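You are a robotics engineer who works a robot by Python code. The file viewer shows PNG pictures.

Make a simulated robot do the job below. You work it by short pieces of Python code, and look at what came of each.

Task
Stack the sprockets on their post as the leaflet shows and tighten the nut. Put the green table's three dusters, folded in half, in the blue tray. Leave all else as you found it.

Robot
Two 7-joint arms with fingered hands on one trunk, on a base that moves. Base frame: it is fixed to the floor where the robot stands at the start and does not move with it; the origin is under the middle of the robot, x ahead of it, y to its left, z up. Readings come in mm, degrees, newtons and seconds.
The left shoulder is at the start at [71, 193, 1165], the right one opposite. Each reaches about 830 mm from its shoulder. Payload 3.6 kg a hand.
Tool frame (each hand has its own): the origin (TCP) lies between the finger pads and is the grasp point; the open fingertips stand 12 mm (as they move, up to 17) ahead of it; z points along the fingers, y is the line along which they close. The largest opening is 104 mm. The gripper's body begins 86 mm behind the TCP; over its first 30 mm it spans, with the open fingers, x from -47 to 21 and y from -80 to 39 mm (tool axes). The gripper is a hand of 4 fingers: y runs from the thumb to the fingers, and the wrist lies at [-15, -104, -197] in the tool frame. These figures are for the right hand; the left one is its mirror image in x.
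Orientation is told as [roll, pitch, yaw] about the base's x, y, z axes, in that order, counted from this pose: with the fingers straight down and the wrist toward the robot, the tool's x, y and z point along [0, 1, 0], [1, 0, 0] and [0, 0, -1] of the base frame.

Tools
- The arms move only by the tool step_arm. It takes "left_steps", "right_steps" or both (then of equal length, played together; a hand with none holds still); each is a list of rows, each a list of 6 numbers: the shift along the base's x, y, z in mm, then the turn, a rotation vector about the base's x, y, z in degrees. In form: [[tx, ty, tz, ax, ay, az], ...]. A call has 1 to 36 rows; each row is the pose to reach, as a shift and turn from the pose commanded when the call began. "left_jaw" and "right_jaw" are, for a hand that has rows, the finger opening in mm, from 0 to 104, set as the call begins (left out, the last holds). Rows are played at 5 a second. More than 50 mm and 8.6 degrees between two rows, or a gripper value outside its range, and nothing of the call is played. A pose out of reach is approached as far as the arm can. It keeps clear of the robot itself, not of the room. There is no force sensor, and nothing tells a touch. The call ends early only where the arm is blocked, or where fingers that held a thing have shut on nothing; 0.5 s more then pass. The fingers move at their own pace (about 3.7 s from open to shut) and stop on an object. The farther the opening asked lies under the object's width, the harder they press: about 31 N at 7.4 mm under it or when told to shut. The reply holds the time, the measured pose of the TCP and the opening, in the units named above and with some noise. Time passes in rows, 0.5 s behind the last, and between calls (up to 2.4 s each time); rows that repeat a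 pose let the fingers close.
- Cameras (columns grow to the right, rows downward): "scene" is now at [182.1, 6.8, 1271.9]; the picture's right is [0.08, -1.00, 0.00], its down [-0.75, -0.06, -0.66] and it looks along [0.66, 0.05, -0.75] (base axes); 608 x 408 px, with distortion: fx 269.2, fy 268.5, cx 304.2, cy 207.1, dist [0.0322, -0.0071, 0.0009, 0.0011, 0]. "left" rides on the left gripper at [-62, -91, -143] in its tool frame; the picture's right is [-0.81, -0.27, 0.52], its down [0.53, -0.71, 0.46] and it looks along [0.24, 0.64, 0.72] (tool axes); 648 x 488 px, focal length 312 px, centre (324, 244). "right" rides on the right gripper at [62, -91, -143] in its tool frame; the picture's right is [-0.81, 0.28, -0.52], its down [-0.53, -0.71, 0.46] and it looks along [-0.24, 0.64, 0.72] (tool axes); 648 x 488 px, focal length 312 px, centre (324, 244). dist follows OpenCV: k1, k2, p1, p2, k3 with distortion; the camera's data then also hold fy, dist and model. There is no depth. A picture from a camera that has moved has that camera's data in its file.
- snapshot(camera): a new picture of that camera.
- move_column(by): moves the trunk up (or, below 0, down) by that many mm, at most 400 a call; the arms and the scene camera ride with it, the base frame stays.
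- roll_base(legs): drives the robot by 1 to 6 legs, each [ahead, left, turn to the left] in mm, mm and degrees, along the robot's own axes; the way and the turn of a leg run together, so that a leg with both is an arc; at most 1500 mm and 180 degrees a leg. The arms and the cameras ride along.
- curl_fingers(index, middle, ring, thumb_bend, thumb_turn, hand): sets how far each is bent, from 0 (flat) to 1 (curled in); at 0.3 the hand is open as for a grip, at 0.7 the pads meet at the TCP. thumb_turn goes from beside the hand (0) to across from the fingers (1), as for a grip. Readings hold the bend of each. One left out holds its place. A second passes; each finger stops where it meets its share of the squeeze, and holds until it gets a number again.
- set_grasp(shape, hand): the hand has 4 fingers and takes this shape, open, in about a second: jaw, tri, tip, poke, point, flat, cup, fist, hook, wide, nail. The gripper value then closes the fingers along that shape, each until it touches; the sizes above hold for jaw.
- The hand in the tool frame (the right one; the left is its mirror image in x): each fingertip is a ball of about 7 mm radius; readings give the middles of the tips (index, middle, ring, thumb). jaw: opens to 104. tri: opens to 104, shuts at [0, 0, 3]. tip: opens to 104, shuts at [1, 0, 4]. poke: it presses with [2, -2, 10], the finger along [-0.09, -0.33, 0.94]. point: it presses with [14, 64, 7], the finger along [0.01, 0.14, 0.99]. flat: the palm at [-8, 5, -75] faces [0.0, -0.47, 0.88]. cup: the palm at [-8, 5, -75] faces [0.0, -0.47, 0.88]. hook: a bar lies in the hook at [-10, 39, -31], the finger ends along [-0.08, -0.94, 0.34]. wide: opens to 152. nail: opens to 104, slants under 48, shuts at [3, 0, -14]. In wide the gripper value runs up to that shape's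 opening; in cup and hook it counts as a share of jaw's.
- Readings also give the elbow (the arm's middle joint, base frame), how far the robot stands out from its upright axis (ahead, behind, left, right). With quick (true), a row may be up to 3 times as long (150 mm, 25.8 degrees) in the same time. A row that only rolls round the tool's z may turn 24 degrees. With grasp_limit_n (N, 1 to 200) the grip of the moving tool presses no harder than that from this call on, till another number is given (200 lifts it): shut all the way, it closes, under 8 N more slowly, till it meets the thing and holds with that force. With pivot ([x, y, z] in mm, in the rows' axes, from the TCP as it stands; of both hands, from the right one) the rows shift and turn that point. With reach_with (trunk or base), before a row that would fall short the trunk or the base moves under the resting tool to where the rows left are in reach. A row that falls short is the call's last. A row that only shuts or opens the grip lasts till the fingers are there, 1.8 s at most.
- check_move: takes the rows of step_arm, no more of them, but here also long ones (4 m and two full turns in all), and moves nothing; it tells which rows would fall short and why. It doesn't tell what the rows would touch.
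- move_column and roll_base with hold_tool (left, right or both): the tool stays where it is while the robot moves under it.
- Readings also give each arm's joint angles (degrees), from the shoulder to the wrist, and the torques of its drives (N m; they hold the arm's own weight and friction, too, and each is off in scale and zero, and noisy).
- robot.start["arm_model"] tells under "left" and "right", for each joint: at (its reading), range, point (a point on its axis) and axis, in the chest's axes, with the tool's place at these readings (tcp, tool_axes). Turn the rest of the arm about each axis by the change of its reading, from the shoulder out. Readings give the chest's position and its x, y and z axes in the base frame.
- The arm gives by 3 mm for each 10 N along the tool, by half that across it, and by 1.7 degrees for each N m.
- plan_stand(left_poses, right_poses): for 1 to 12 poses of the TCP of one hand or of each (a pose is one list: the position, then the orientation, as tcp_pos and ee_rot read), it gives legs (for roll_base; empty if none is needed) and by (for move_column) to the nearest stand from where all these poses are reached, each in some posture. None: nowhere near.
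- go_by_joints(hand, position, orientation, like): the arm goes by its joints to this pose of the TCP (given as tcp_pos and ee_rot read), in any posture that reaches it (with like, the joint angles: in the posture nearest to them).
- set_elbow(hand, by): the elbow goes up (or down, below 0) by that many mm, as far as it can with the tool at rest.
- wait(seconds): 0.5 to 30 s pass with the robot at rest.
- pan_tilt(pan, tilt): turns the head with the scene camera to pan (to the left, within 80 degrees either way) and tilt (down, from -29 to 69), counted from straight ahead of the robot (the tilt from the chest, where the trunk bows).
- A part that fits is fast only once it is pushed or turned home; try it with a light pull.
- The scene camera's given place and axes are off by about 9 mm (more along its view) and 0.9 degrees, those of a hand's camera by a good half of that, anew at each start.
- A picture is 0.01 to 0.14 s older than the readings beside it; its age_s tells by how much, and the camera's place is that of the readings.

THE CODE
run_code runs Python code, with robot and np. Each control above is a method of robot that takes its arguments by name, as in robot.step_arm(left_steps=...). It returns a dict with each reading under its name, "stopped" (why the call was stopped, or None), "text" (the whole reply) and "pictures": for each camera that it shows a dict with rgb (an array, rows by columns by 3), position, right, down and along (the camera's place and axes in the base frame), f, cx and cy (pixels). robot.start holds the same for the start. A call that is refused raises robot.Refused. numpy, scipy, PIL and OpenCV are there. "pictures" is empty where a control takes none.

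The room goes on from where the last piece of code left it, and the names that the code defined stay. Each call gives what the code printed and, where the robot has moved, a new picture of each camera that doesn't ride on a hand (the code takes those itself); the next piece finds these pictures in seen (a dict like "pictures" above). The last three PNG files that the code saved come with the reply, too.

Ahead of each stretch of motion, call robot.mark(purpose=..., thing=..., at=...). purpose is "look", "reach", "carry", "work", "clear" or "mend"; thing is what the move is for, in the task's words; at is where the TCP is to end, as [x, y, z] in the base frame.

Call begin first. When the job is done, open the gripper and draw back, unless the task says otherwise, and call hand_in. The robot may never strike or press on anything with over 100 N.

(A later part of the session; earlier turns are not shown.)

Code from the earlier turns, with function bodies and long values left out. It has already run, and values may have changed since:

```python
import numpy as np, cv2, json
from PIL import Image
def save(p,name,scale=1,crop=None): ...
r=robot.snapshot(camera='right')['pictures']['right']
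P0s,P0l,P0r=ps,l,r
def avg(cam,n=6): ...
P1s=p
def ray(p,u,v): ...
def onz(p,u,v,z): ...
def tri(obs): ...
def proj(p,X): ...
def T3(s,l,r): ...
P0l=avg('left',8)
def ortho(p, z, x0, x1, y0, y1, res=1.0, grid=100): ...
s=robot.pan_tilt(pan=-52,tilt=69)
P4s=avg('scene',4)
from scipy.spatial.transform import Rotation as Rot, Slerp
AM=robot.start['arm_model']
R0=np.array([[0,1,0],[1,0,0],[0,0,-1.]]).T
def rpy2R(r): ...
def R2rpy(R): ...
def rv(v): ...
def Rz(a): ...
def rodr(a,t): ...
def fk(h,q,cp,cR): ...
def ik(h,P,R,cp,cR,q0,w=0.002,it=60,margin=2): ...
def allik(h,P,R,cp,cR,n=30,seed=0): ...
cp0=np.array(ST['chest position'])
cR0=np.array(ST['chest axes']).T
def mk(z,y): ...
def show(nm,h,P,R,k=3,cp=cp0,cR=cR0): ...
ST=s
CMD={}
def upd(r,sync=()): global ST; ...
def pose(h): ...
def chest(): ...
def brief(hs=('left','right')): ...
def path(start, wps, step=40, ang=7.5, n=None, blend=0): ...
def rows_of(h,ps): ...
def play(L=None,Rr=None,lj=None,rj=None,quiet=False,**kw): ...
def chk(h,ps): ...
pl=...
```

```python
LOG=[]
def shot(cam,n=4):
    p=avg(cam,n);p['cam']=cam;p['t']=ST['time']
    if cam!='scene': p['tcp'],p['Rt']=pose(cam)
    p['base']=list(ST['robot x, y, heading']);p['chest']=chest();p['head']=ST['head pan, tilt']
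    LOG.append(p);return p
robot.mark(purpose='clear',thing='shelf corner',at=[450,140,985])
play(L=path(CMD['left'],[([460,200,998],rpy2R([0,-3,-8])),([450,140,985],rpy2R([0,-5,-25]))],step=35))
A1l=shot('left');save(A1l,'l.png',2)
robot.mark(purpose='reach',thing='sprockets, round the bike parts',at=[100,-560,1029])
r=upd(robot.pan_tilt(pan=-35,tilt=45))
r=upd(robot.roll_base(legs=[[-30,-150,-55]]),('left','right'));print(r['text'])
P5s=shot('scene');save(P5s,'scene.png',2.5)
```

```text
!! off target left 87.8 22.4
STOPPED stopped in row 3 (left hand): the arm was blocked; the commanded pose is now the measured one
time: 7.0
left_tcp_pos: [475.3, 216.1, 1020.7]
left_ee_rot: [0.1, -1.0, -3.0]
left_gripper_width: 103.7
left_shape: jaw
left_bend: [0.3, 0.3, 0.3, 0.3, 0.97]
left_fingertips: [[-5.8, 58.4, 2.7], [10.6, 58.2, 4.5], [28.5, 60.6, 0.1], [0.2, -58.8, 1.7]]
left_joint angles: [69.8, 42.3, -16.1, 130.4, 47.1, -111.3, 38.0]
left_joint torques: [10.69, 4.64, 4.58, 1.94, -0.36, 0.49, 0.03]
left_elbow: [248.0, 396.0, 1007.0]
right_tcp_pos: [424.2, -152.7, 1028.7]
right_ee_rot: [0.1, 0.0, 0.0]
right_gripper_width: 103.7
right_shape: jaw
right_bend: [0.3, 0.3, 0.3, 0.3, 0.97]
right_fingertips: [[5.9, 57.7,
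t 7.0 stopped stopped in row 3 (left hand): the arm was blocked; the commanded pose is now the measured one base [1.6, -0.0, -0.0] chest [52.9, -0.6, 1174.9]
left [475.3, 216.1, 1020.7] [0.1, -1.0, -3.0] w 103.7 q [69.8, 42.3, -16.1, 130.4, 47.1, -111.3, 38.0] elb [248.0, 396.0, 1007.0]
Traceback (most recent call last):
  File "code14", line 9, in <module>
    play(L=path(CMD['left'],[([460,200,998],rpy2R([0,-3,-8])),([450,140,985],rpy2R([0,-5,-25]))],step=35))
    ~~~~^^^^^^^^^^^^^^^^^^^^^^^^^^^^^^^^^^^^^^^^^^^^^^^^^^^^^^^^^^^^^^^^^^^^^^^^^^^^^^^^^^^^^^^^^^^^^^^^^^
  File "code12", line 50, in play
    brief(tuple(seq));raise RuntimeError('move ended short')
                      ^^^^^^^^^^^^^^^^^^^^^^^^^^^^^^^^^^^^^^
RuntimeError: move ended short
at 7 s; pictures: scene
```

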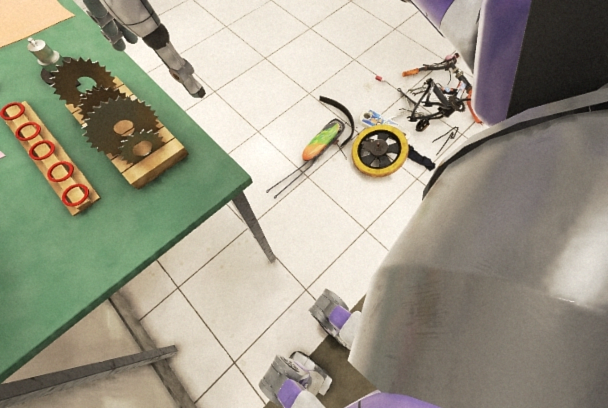

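```python
robot.mark(purpose='clear',thing='wall and shelf beside the left arm',at=[405,76,1021])
r=upd(robot.roll_base(legs=[[-70,-150,0]]),('left','right'));print(r['text'])
A1l=shot('left');save(A1l,'l.png',2)
A1r=shot('right');save(A1r,'r.png',2)
A1s=shot('scene')
```

```text
time: 10.2
left_tcp_pos: [462.1, 186.5, 1020.9]
left_ee_rot: [0.1, -1.0, -3.0]
left_gripper_width: 103.7
left_shape: jaw
left_bend: [0.3, 0.3, 0.3, 0.3, 0.97]
left_fingertips: [[-5.8, 58.4, 2.7], [10.6, 58.2, 4.5], [28.5, 60.6, 0.1], [0.2, -58.8, 1.7]]
left_joint angles: [69.9, 42.2, -16.2, 130.5, 47.1, -111.4, 38.1]
left_joint torques: [10.27, 4.87, 4.89, 1.5, -0.4, 0.58, -0.01]
left_elbow: [235.0, 366.0, 1007.0]
right_tcp_pos: [411.3, -181.7, 1028.7]
right_ee_rot: [0.1, 0.0, 0.0]
right_gripper_width: 103.7
right_shape: jaw
right_bend: [0.3, 0.3, 0.3, 0.3, 0.97]
right_fingertips: [[5.9, 57.7, 2.5], [-10.5, 58.4, 3.9], [-27.7, 58.8, 0.0], [-0.2, -59.9, 2.4]]
right_joint angles: [90.9, 49.1, -43.9, 140.7, -122.3, 110.7, -111.0]
right_joint torques: [10.83, 2.15, 5.14, 0.54, -0.69, -0.28, 0.05]
right_elbow: [262.0, -445.0, 1083.0]
trunk travel left (down, up): [-399.0, 137.0]
robot x, y, heading: [-11.3, -27.4, 0.0]
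stands out: [550.0, 260.0, 470.0, 490.0]
chest position: [40.0, -29.7, 1174.9]
chest axes: [[0.8801, 0.0001, -0.4749], [-0.0001, 1.0, 0.0], [0.4749, 0.0, 0.8801]]
head pan, tilt: [-52.0, 68.7]
stopped in leg 1: the robot was blocked (the scanner: something stands in the base's way); the commanded pose is now the measured one
at 10 s; pictures: scene, l.png, r.png
```

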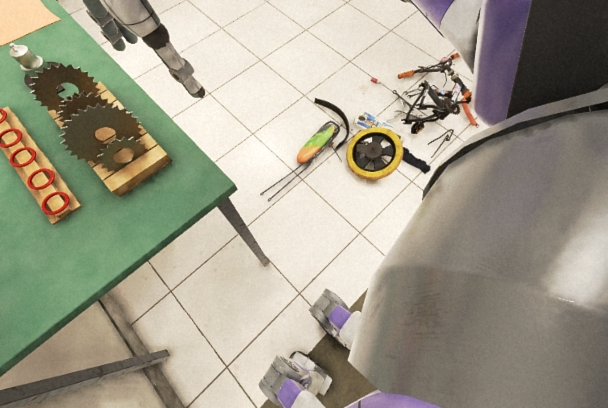

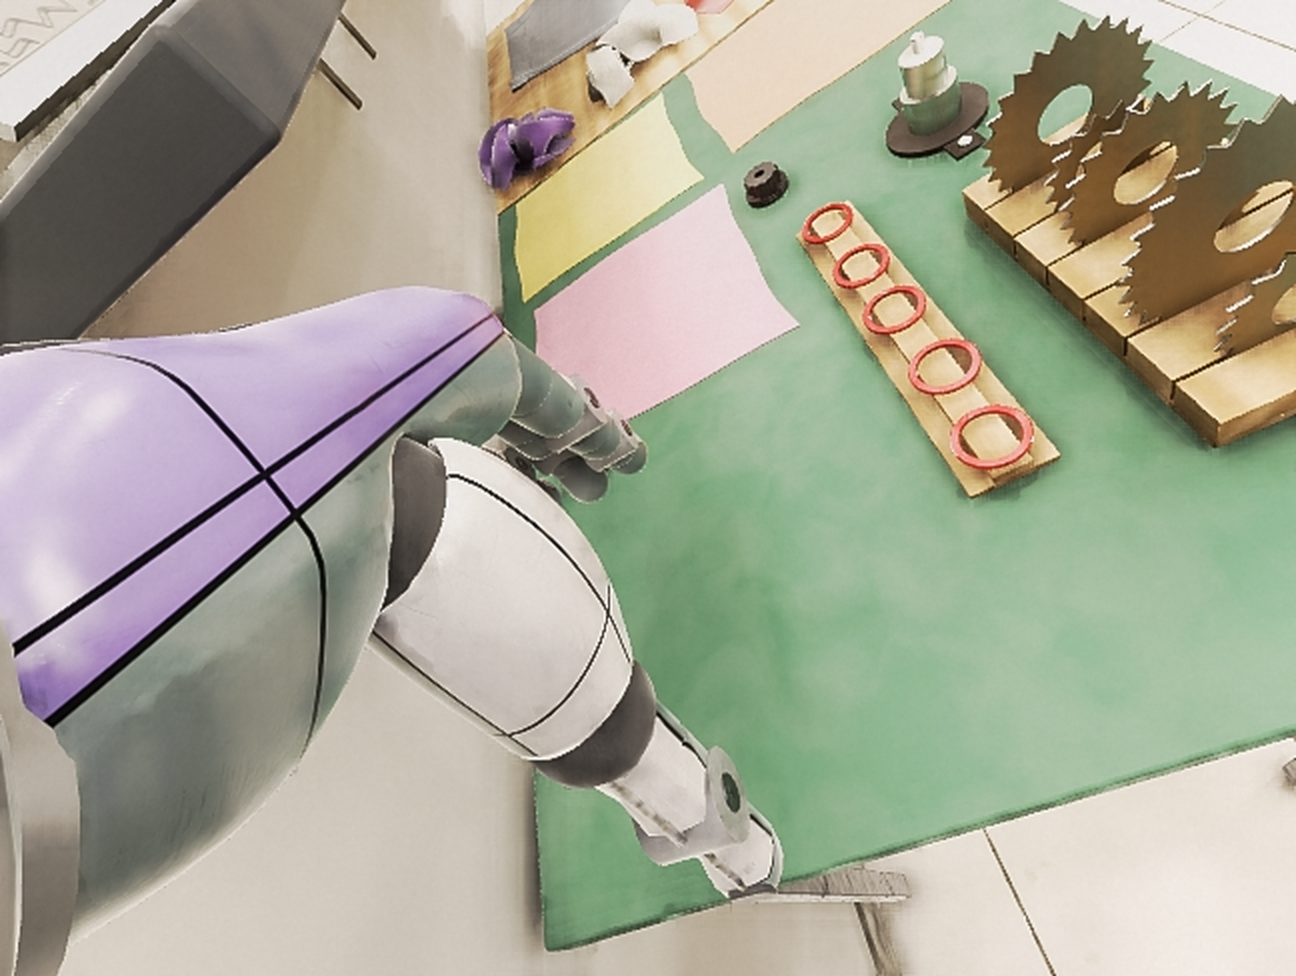

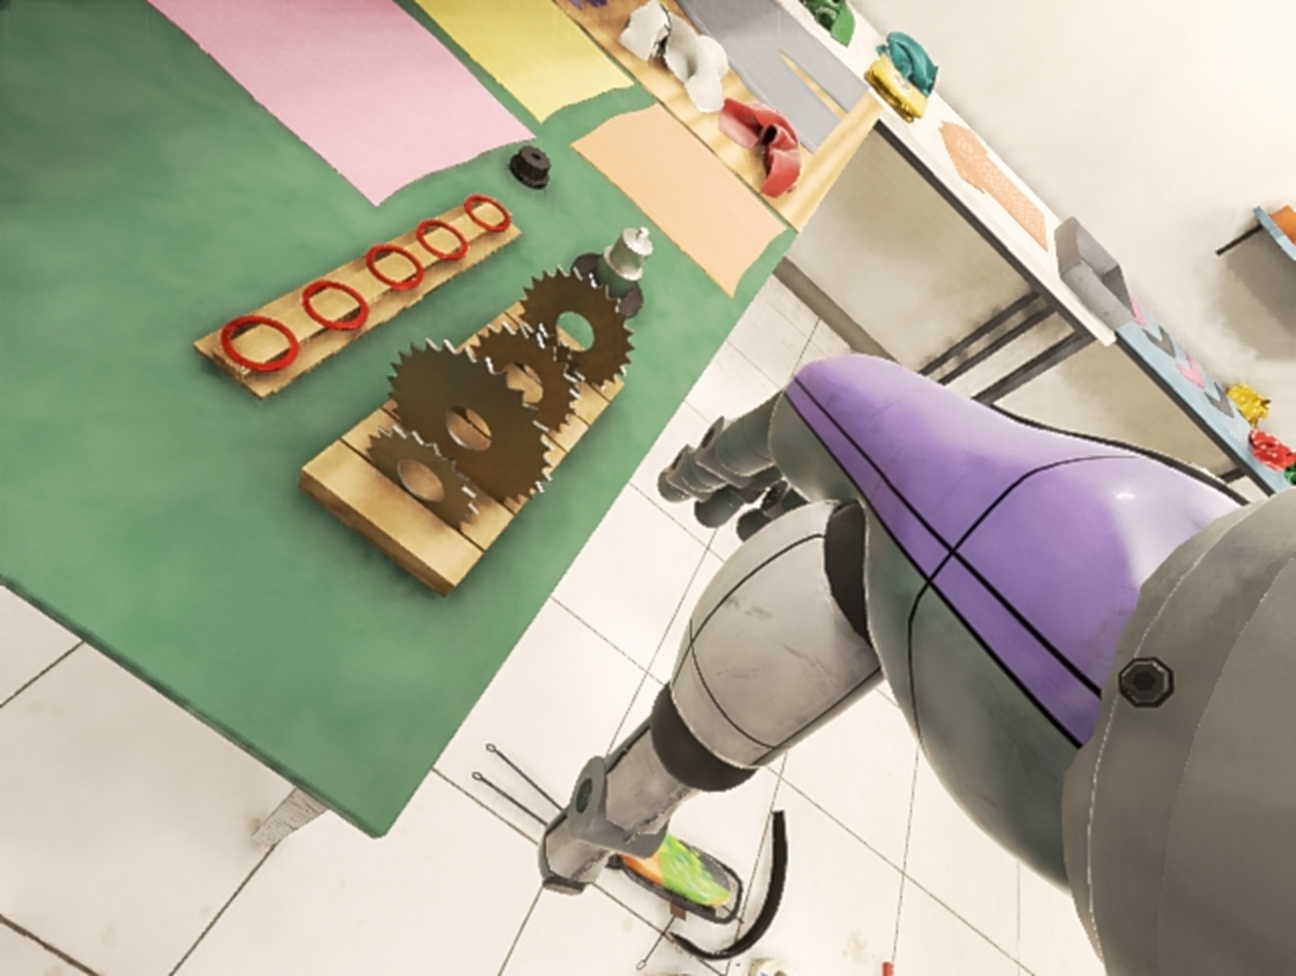

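```python
def L2(p,u,v): return (p,u/2-.25,v/2-.25)
def S2(p,u,v): return (p,u/2.5-.3,v/2.5-.3)
print('shelf bottom corner',tri([L2(A1l,280,137),L2(P0l,567,55),S2(P0s,467,203)]),tri([L2(A1l,280,137),L2(P0l,567,55)]))
print('shelf top corner',tri([L2(A1l,163,28),S2(P0s,463,168),S2(P1s,842,777)]))
robot.mark(purpose='look',thing='what stands behind the robot',at=[411,-182,1029])
r=upd(robot.pan_tilt(pan=-80,tilt=69))
P6s=shot('scene');save(P6s,'scene.png',2.5)
```

```text
shelf bottom corner (array([ 470.8,  159.5, 1148. ]), [1.8, 4.5, 6.0]) (array([ 480.1,  161.8, 1149. ]), [0.3, 0.3])
shelf top corner (array([ 464. ,  153.8, 1162.5]), [3.9, 4.1, 1.8])
at 12 s; pictures: scene, scene.png
```

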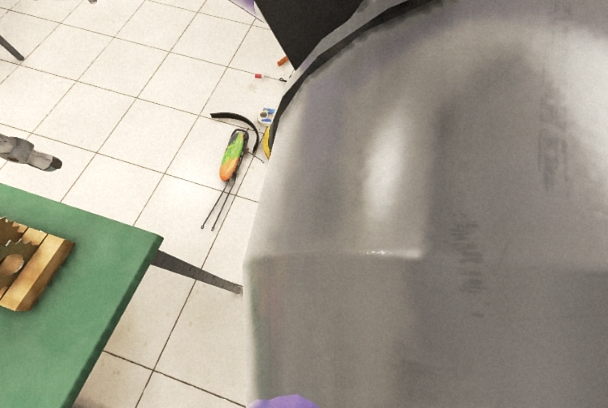

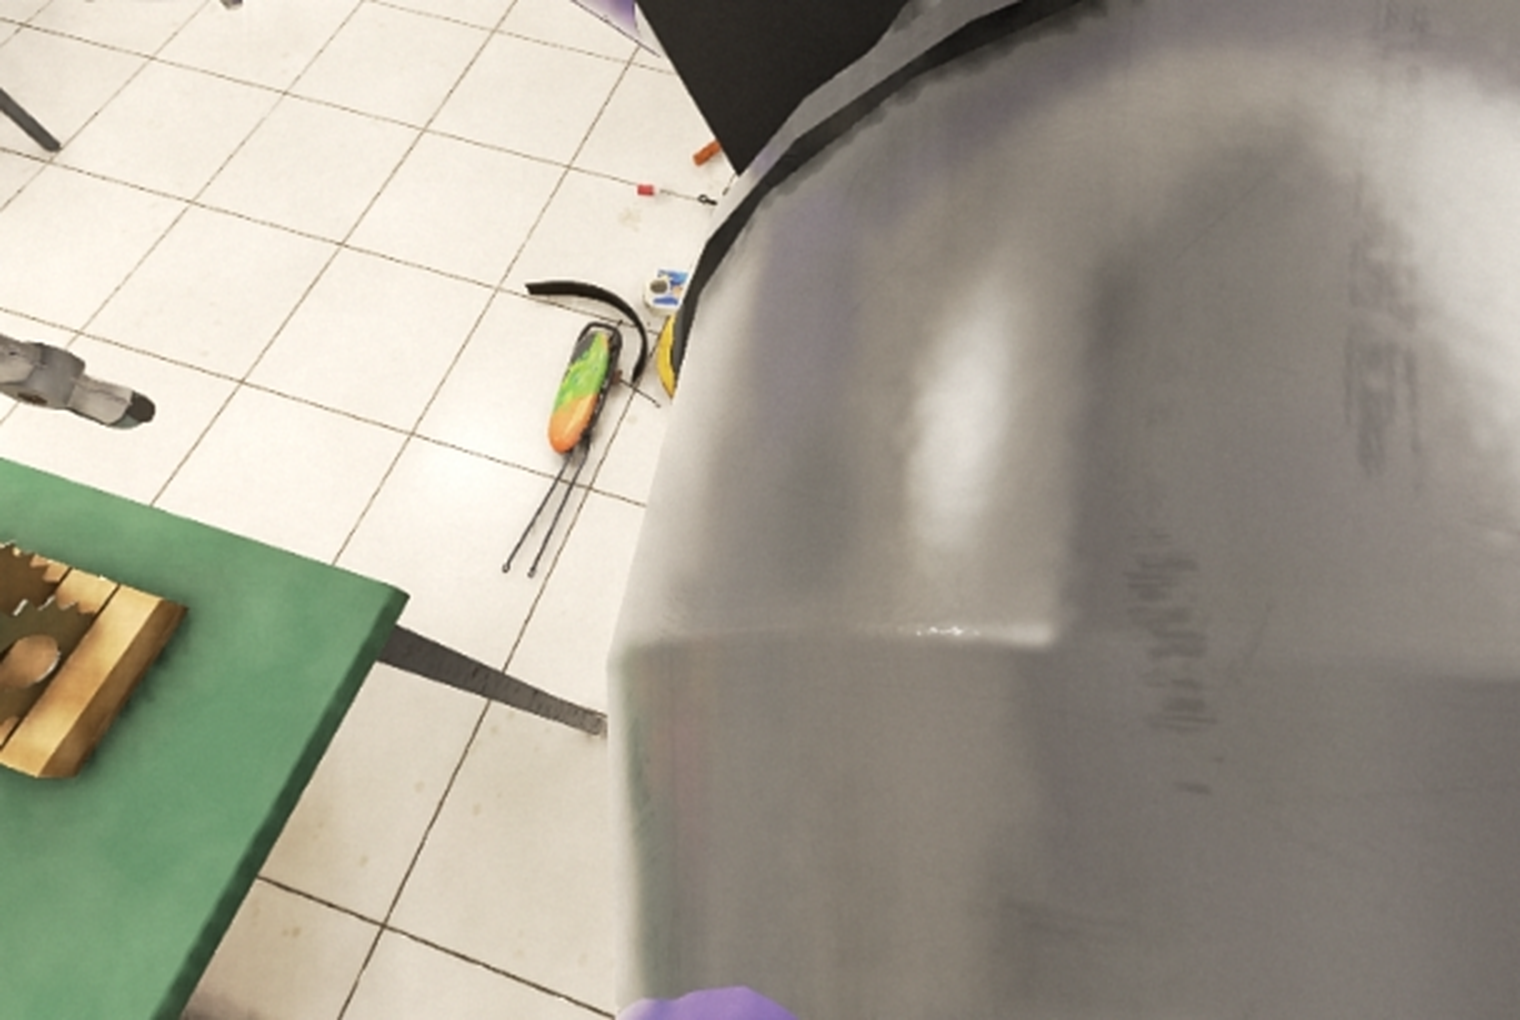

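```python
robot.mark(purpose='reach',thing='sprockets, by the long side of the table',at=[250,-600,1029])
r=upd(robot.pan_tilt(pan=-45,tilt=45))
r=upd(robot.roll_base(legs=[[20,-120,0],[70,-110,-45]]),('left','right'));print(r['text'])
P7s=shot('scene');save(P7s,'scene.png',2.5)
```

```text
time: 16.9
left_tcp_pos: [519.3, -457.2, 1020.8]
left_ee_rot: [0.1, -1.0, -47.8]
left_gripper_width: 103.7
left_shape: jaw
left_bend: [0.3, 0.3, 0.3, 0.3, 0.97]
left_fingertips: [[-5.8, 58.4, 2.7], [10.6, 58.2, 4.5], [28.5, 60.6, 0.1], [0.2, -58.8, 1.7]]
left_joint angles: [69.9, 42.2, -16.2, 130.5, 47.1, -111.4, 38.1]
left_joint torques: [9.74, 5.3, 4.93, 1.8, -0.38, 0.63, -0.04]
left_elbow: [485.0, -170.0, 1007.0]
right_tcp_pos: [223.6, -682.4, 1028.8]
right_ee_rot: [0.1, 0.0, -44.8]
right_gripper_width: 103.7
right_shape: jaw
right_bend: [0.3, 0.3, 0.3, 0.3, 0.97]
right_fingertips: [[5.9, 57.7, 2.5], [-10.5, 58.4, 3.9], [-27.7, 58.8, 0.0], [-0.2, -59.9, 2.4]]
right_joint angles: [90.8, 49.1, -43.9, 140.7, -122.3, 110.7, -111.0]
right_joint torques: [11.28, 1.59, 4.9, 0.39, -0.74, -0.19, 0.06]
right_elbow: [-68.0, -764.0, 1083.0]
trunk travel left (down, up): [-399.0, 137.0]
robot x, y, heading: [27.5, -278.0, -45.0]
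stands out: [550.0, 260.0, 470.0, 490.0]
chest position: [67.6, -312.8, 1174.9]
chest axes: [[0.624, -0.6206, -0.4748], [0.7051, 0.7091, -0.0003], [0.3369, -0.3346, 0.8801]]
head pan, tilt: [-44.9, 45.0]
at 17 s; pictures: scene, scene.png
```

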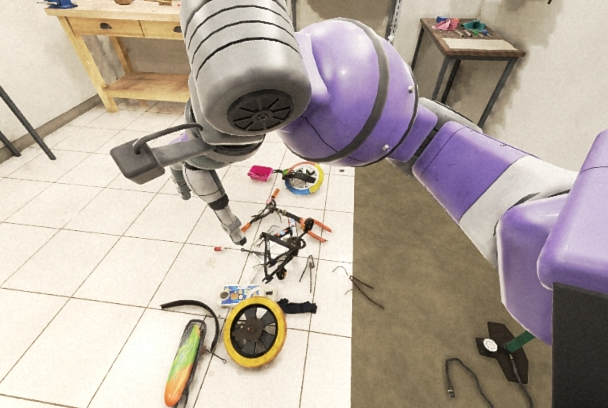

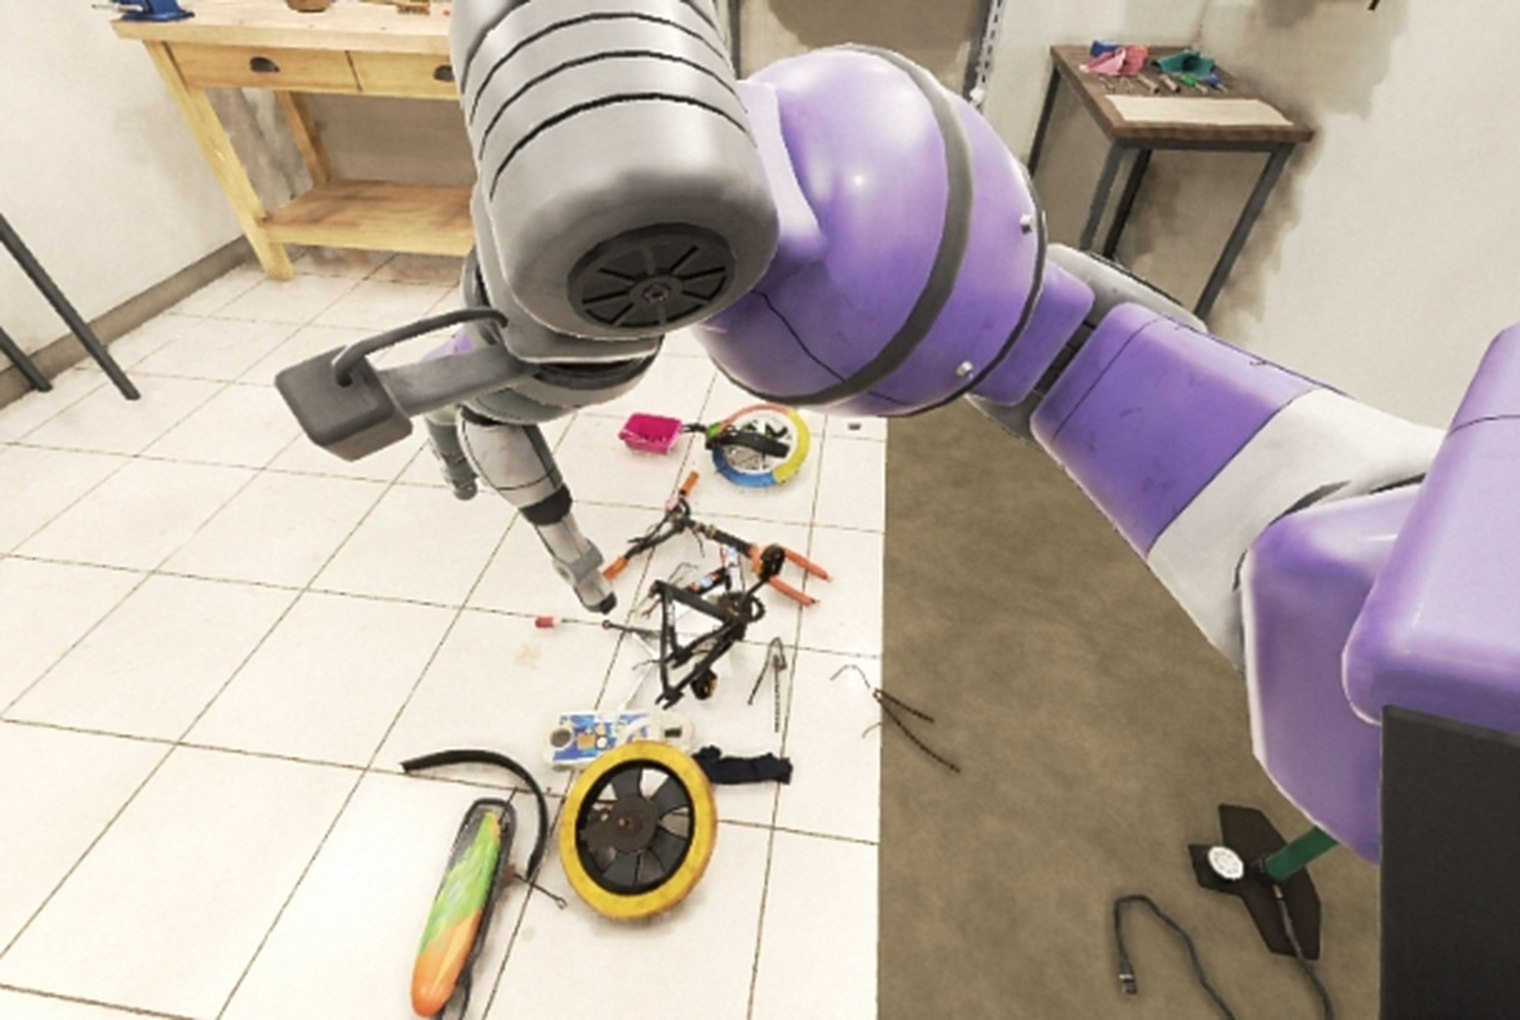

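```python
Image.fromarray(ortho(P7s,0,-1400,1800,-3600,0,2.8,200)).save('floor.png')
print(tri([S2(P7s,404,767),S2(P4s,800,245),S2(P0s,1354,764)]))
print('saddle tip',tri([S2(P7s,430,1012),S2(P4s,762,398),S2(P0s,1168,845)]))
print('wheel hub',tri([S2(P7s,628,823),S2(P4s,947,365)]))
```

```text
(array([ 748. , -985.4,   76. ]), [5.3, 10.9, 8.9])
saddle tip (array([ 579.6, -628.1,   64. ]), [1.3, 8.6, 7.4])
wheel hub (array([ 316.7, -867.7,  128.6]), [3.2, 3.2])
at 17 s; pictures: floor.png
```

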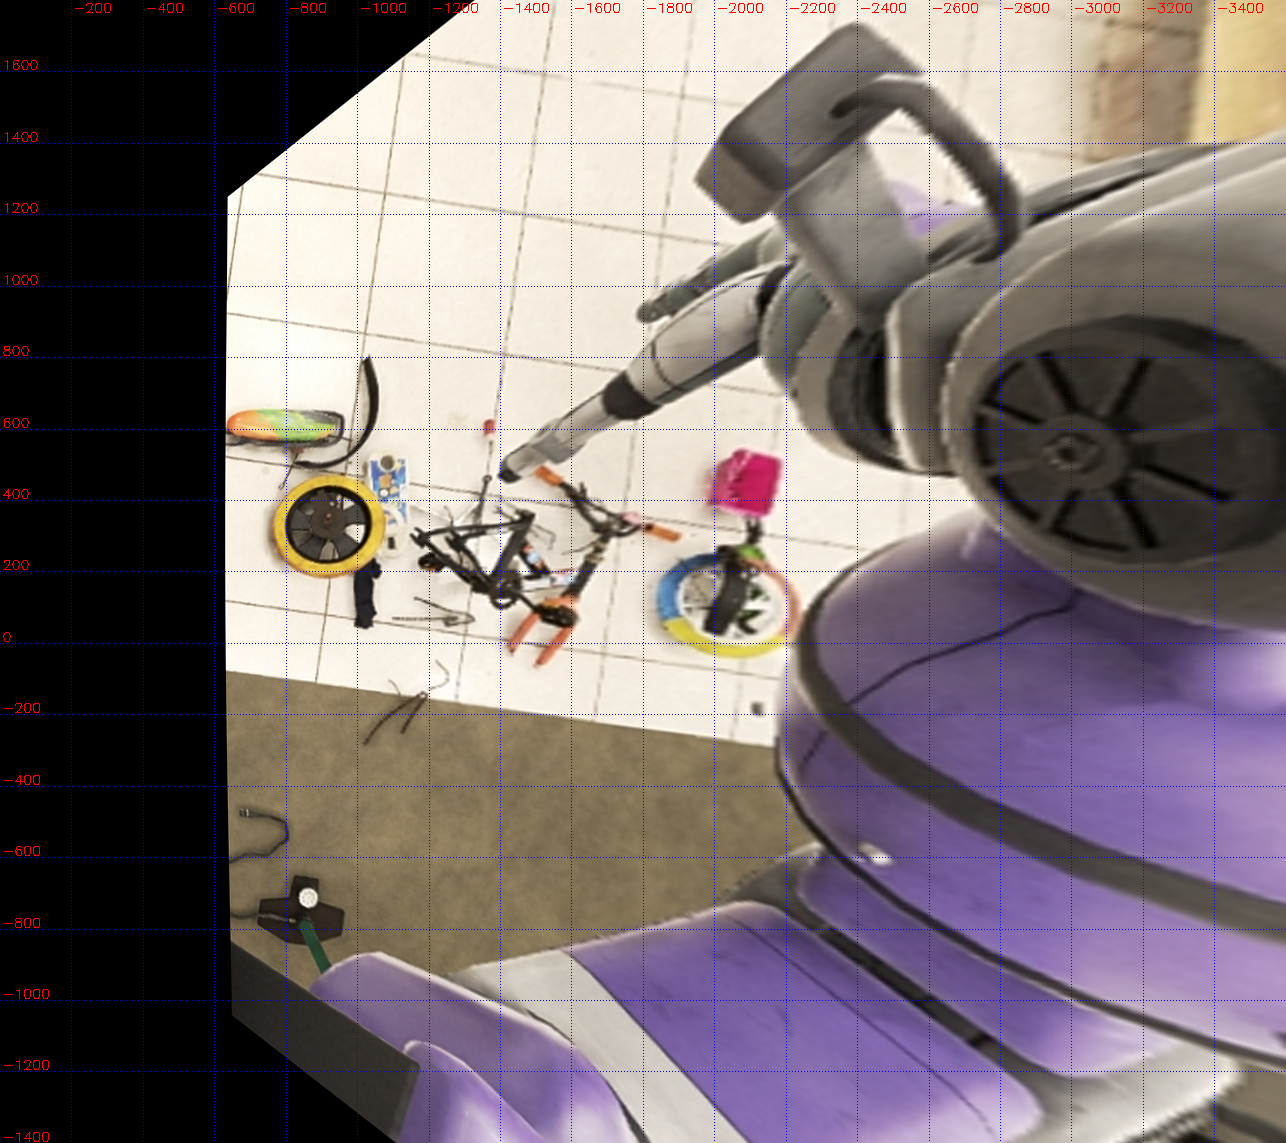

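```python
robot.mark(purpose='reach',thing='sprockets, by the way round the bike parts',at=[-150,-750,1029])
r=upd(robot.roll_base(legs=[[30,-30,-55]]),('left','right'));brief()
r=upd(robot.pan_tilt(pan=-25,tilt=55))
P8s=shot('scene');save(P8s,'scene.png',2.5)
Image.fromarray(ortho(P8s,0,-1400,1000,-3000,200,2.4,200)).save('floor.png')
save(shot('right'),'r.png',2)
```

```text
t 19.9 stopped None base [9.3, -312.8, -99.8] chest [1.5, -364.5, 1174.9]
left [141.8, -817.6, 1020.9] [0.1, -1.0, -102.9] w 103.7 q [69.9, 42.2, -16.2, 130.5, 47.1, -111.4, 38.1] elb [358.0, -625.0, 1007.0]
right [-212.2, -704.2, 1028.8] [0.1, 0.0, -99.9] w 103.7 q [90.8, 49.1, -43.9, 140.7, -122.3, 110.7, -111.0] elb [-446.0, -512.0, 1083.0]
at 21 s; pictures: scene, scene.png, floor.png, r.png
```

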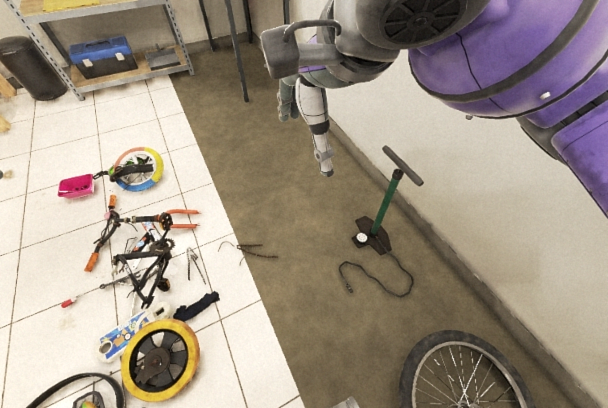

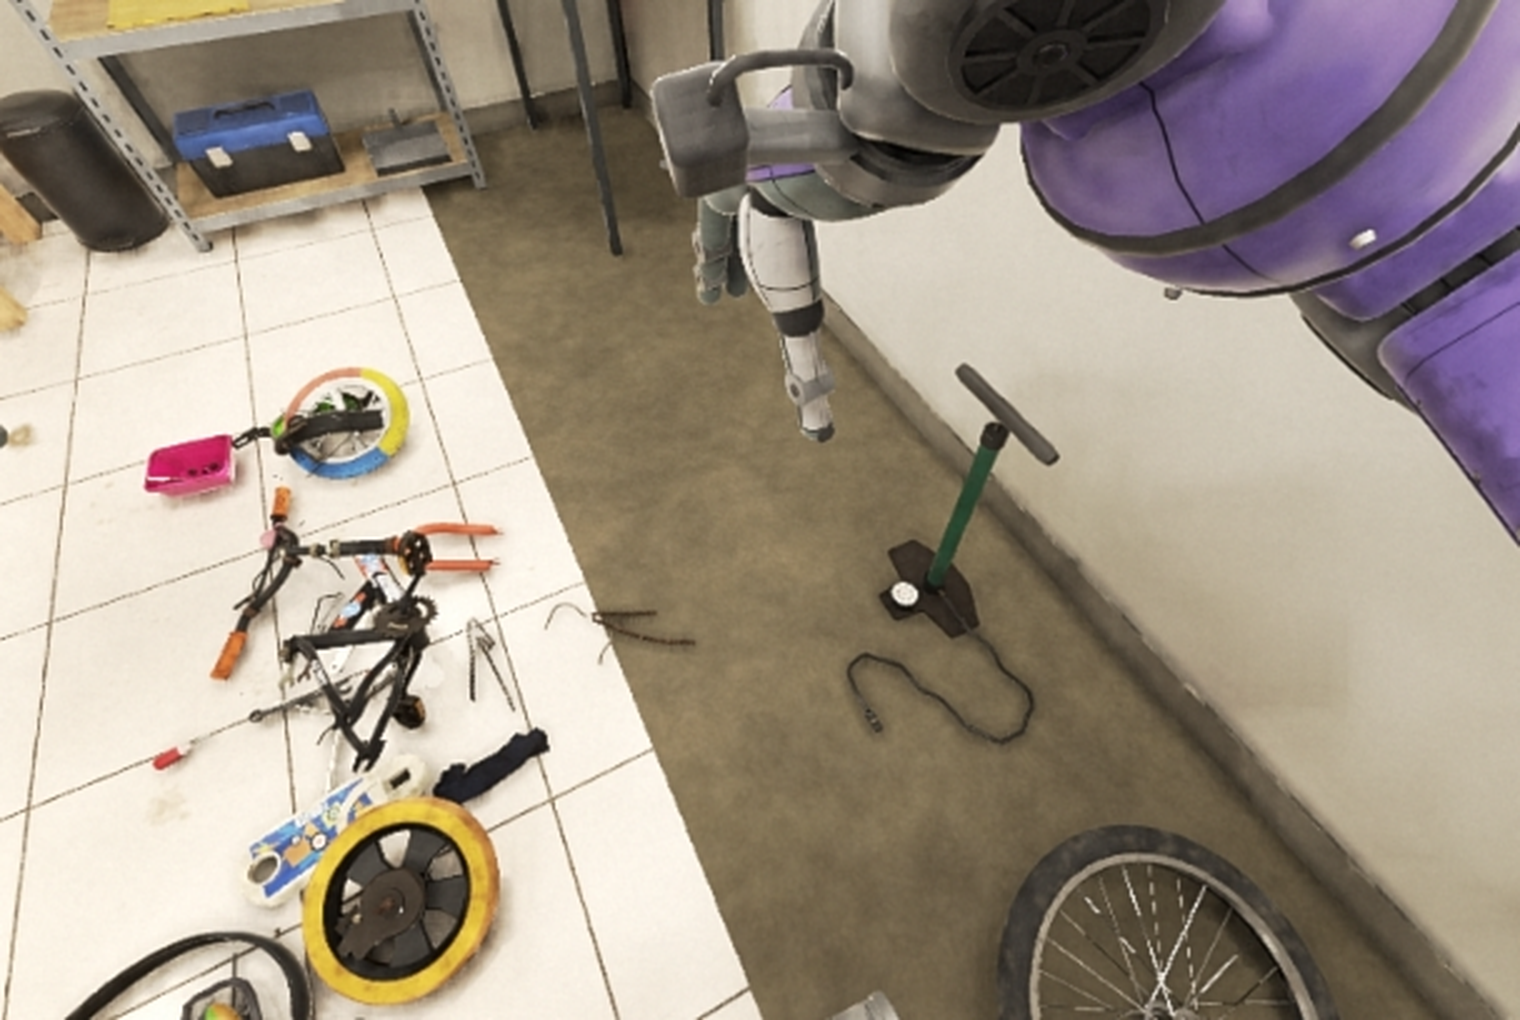

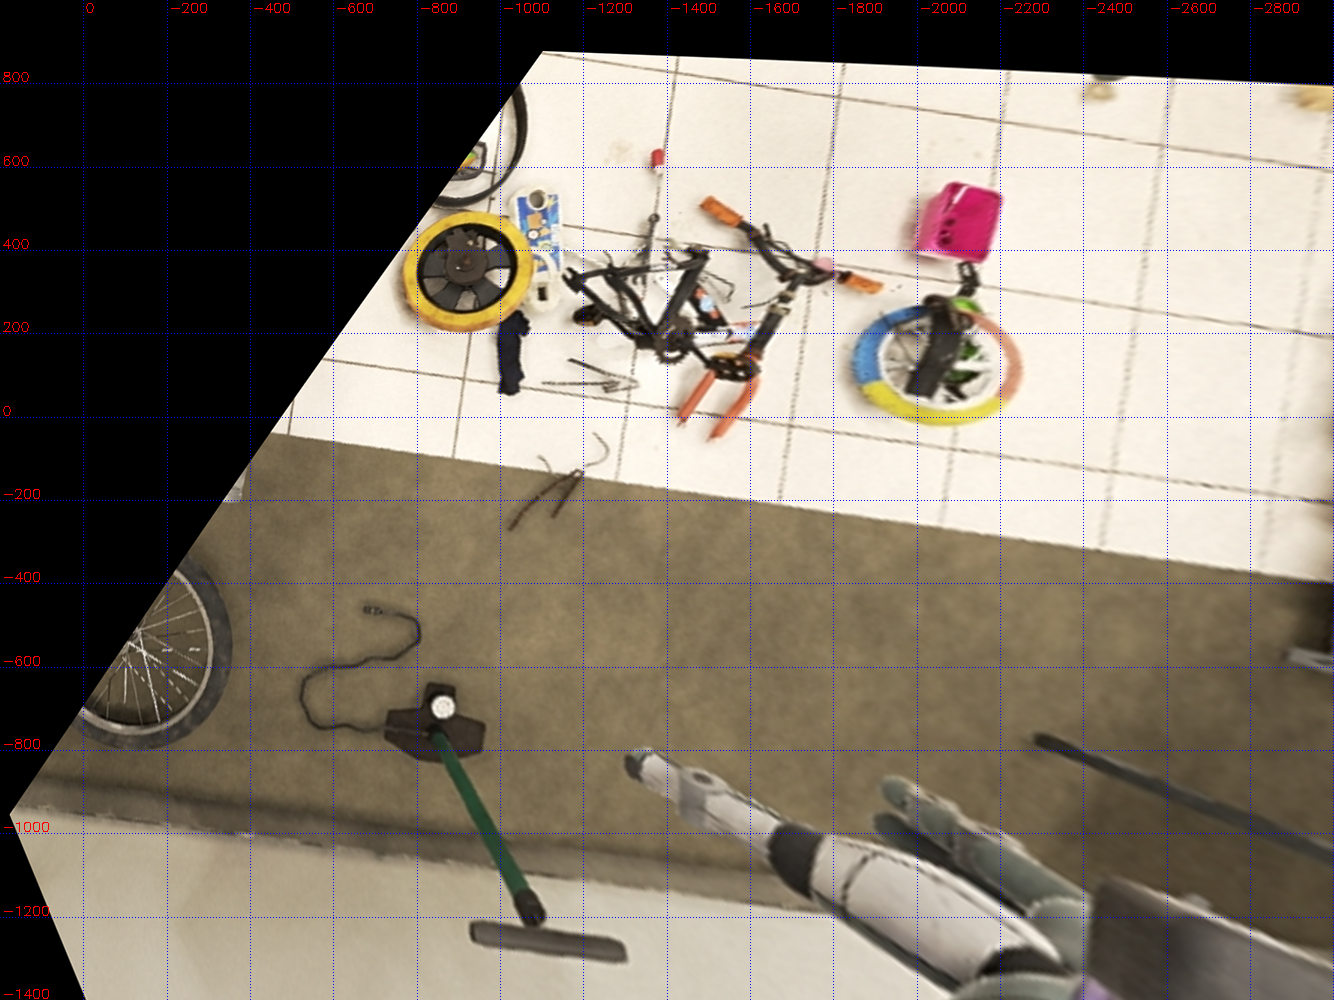

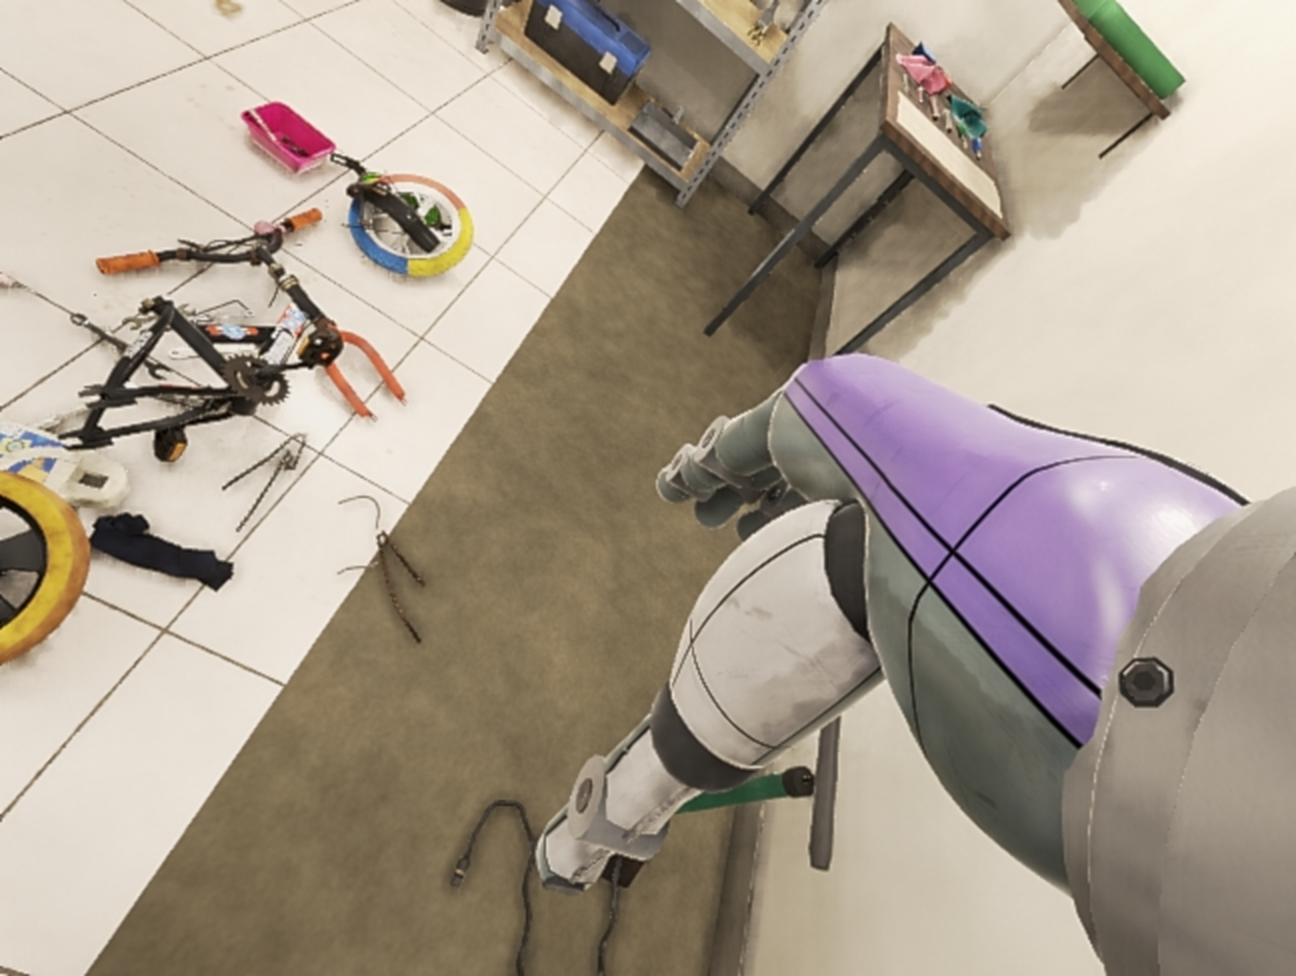

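```python
for nm,kw in dict(
  rack=dict(left_poses=[[570,-104,900,0,0,-8],[855,-120,900,0,0,-8]]),
  post=dict(right_poses=[[855,-120,900,0,0,82]]),
  rack82=dict(left_poses=[[570,-104,900,0,0,82]]),
  tray=dict(right_poses=[[1250,200,1260,0,-60,82]]),
  dust=dict(right_poses=[[1270,-280,800,0,0,82]],left_poses=[[1000,-240,800,0,0,82]])).items():
    try:
        o=robot.plan_stand(**kw);print(nm,o['text'])
    except Exception as e: print(nm,e)
```

```text
rack legs: [[-75.0, 75.0, 0.0], [0.0, 0.0, 30.0]]
by: 0.0
post legs: [[75.0, 900.0, 0.0]]
by: 0.0
rack82 legs: []
by: 0.0
tray legs: [[0.0, 975.0, 0.0], [0.0, 0.0, -60.0]]
by: 100.0
dust legs: [[75.0, 1125.0, 0.0]]
by: -100.0
at 21 s; pictures: scene
```

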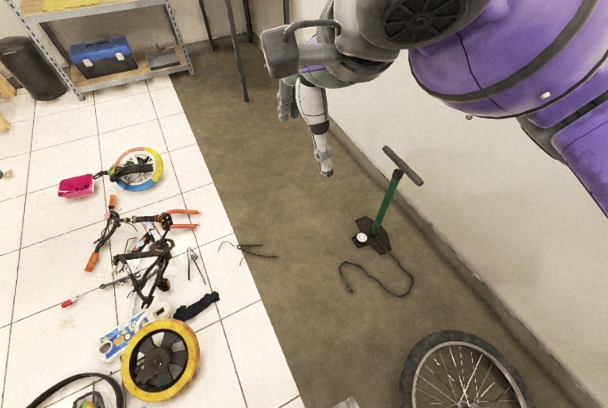

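```python
def legs_to(wps,start=None):
    x,y,th=ST['robot x, y, heading'] if start is None else start
    out=[]
    for X,Y,TH in wps:
        d=Rz(-th)[:2,:2]@np.array([X-x,Y-y]);t=np.radians((TH-th+180)%360-180)
        if abs(t)>1e-4:
            s_,c_=np.sin(t)/t,(1-np.cos(t))/t;d=np.linalg.solve([[s_,-c_],[c_,s_]],d)
        out.append([float(d[0]),float(d[1]),float(np.degrees(t))]);x,y,th=X,Y,TH
    return out
def drive(wps,**kw):
    lg=legs_to(wps);print(np.array(lg));t0=ST['time']
    r=upd(robot.roll_base(legs=lg,**kw),('left','right'));print('dt',ST['time']-t0);brief();return r
robot.mark(purpose='reach',thing='sprockets, by the way round the bike parts',at=[-620,-1700,1029])
r=drive([(-190,-700,-118),(-385,-920,-116),(-470,-1250,-95)])
P9s=shot('scene');save(P9s,'scene.png',2.5)
```

```text
[[432.7 -63.3 -18.2]
 [284.6 -73.9   2. ]
 [342.6   6.3  21. ]]
dt 6.5
t 27.7 stopped None base [-472.4, -1250.9, -95.5] chest [-480.3, -1305.3, 1174.9]
left [-304.6, -1745.7, 1020.7] [0.1, -1.0, -98.3] w 103.7 q [69.9, 42.2, -16.2, 130.5, 47.1, -111.4, 38.1] elb [-104.0, -1536.0, 1007.0]
right [-666.4, -1660.6, 1028.6] [0.1, 0.0, -95.3] w 103.7 q [90.9, 49.1, -43.9, 140.7, -122.3, 110.7, -111.0] elb [-914.0, -1487.0, 1083.0]
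at 28 s; pictures: scene, scene.png
```

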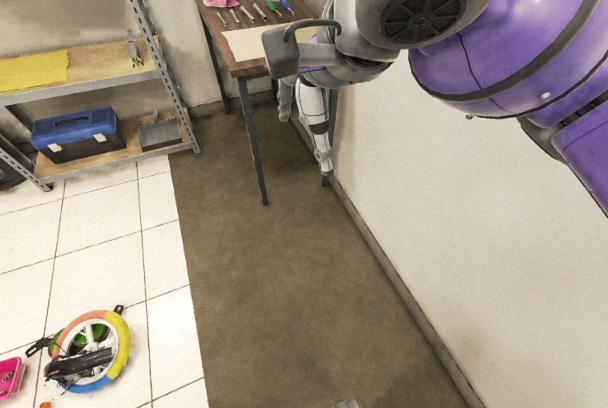

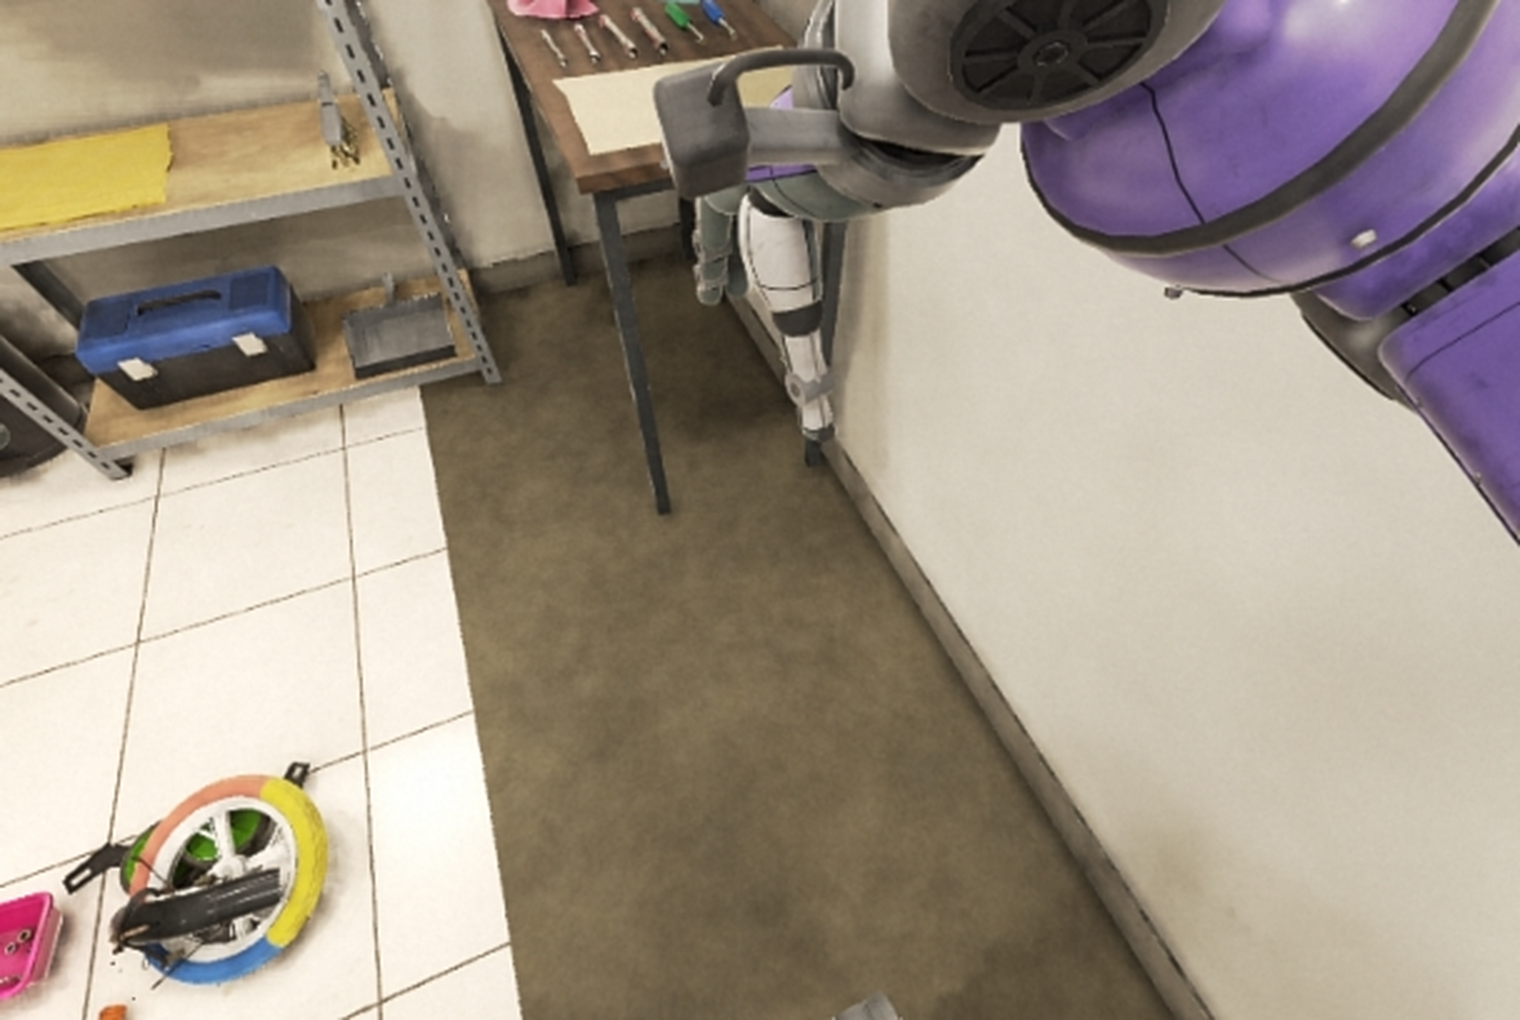

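```python
r=upd(robot.pan_tilt(pan=20,tilt=45))
P10s=shot('scene');save(P10s,'scene.png',2.5)
a=ortho(P9s,0,-1200,1800,-3400,-1200,2.8,200);b=ortho(P10s,0,-1200,1800,-3400,-1200,2.8,200)
Image.fromarray(np.hstack([a,b])).save('floor.png')
print('wheel far',tri([S2(P9s,246,775),S2(P8s,355,367)]))
print('bracket',onz(P9s,298/2.5,763/2.5,0))
print('rack legs',onz(P9s,120/2.5,478/2.5,0),onz(P9s,492/2.5,382/2.5,0),'table leg',onz(P9s,662/2.5,514/2.5,0))
```

```text
wheel far (array([   46.6, -2097. ,   100.9]), [6.1, 6.1])
bracket [   20.5 -2133.8     0. ]
rack legs [  262.6 -3035.4     0. ] [ -580.9 -2917.2     0. ] table leg [ -781.9 -2300.4     0. ]
at 29 s; pictures: scene, scene.png, floor.png
```

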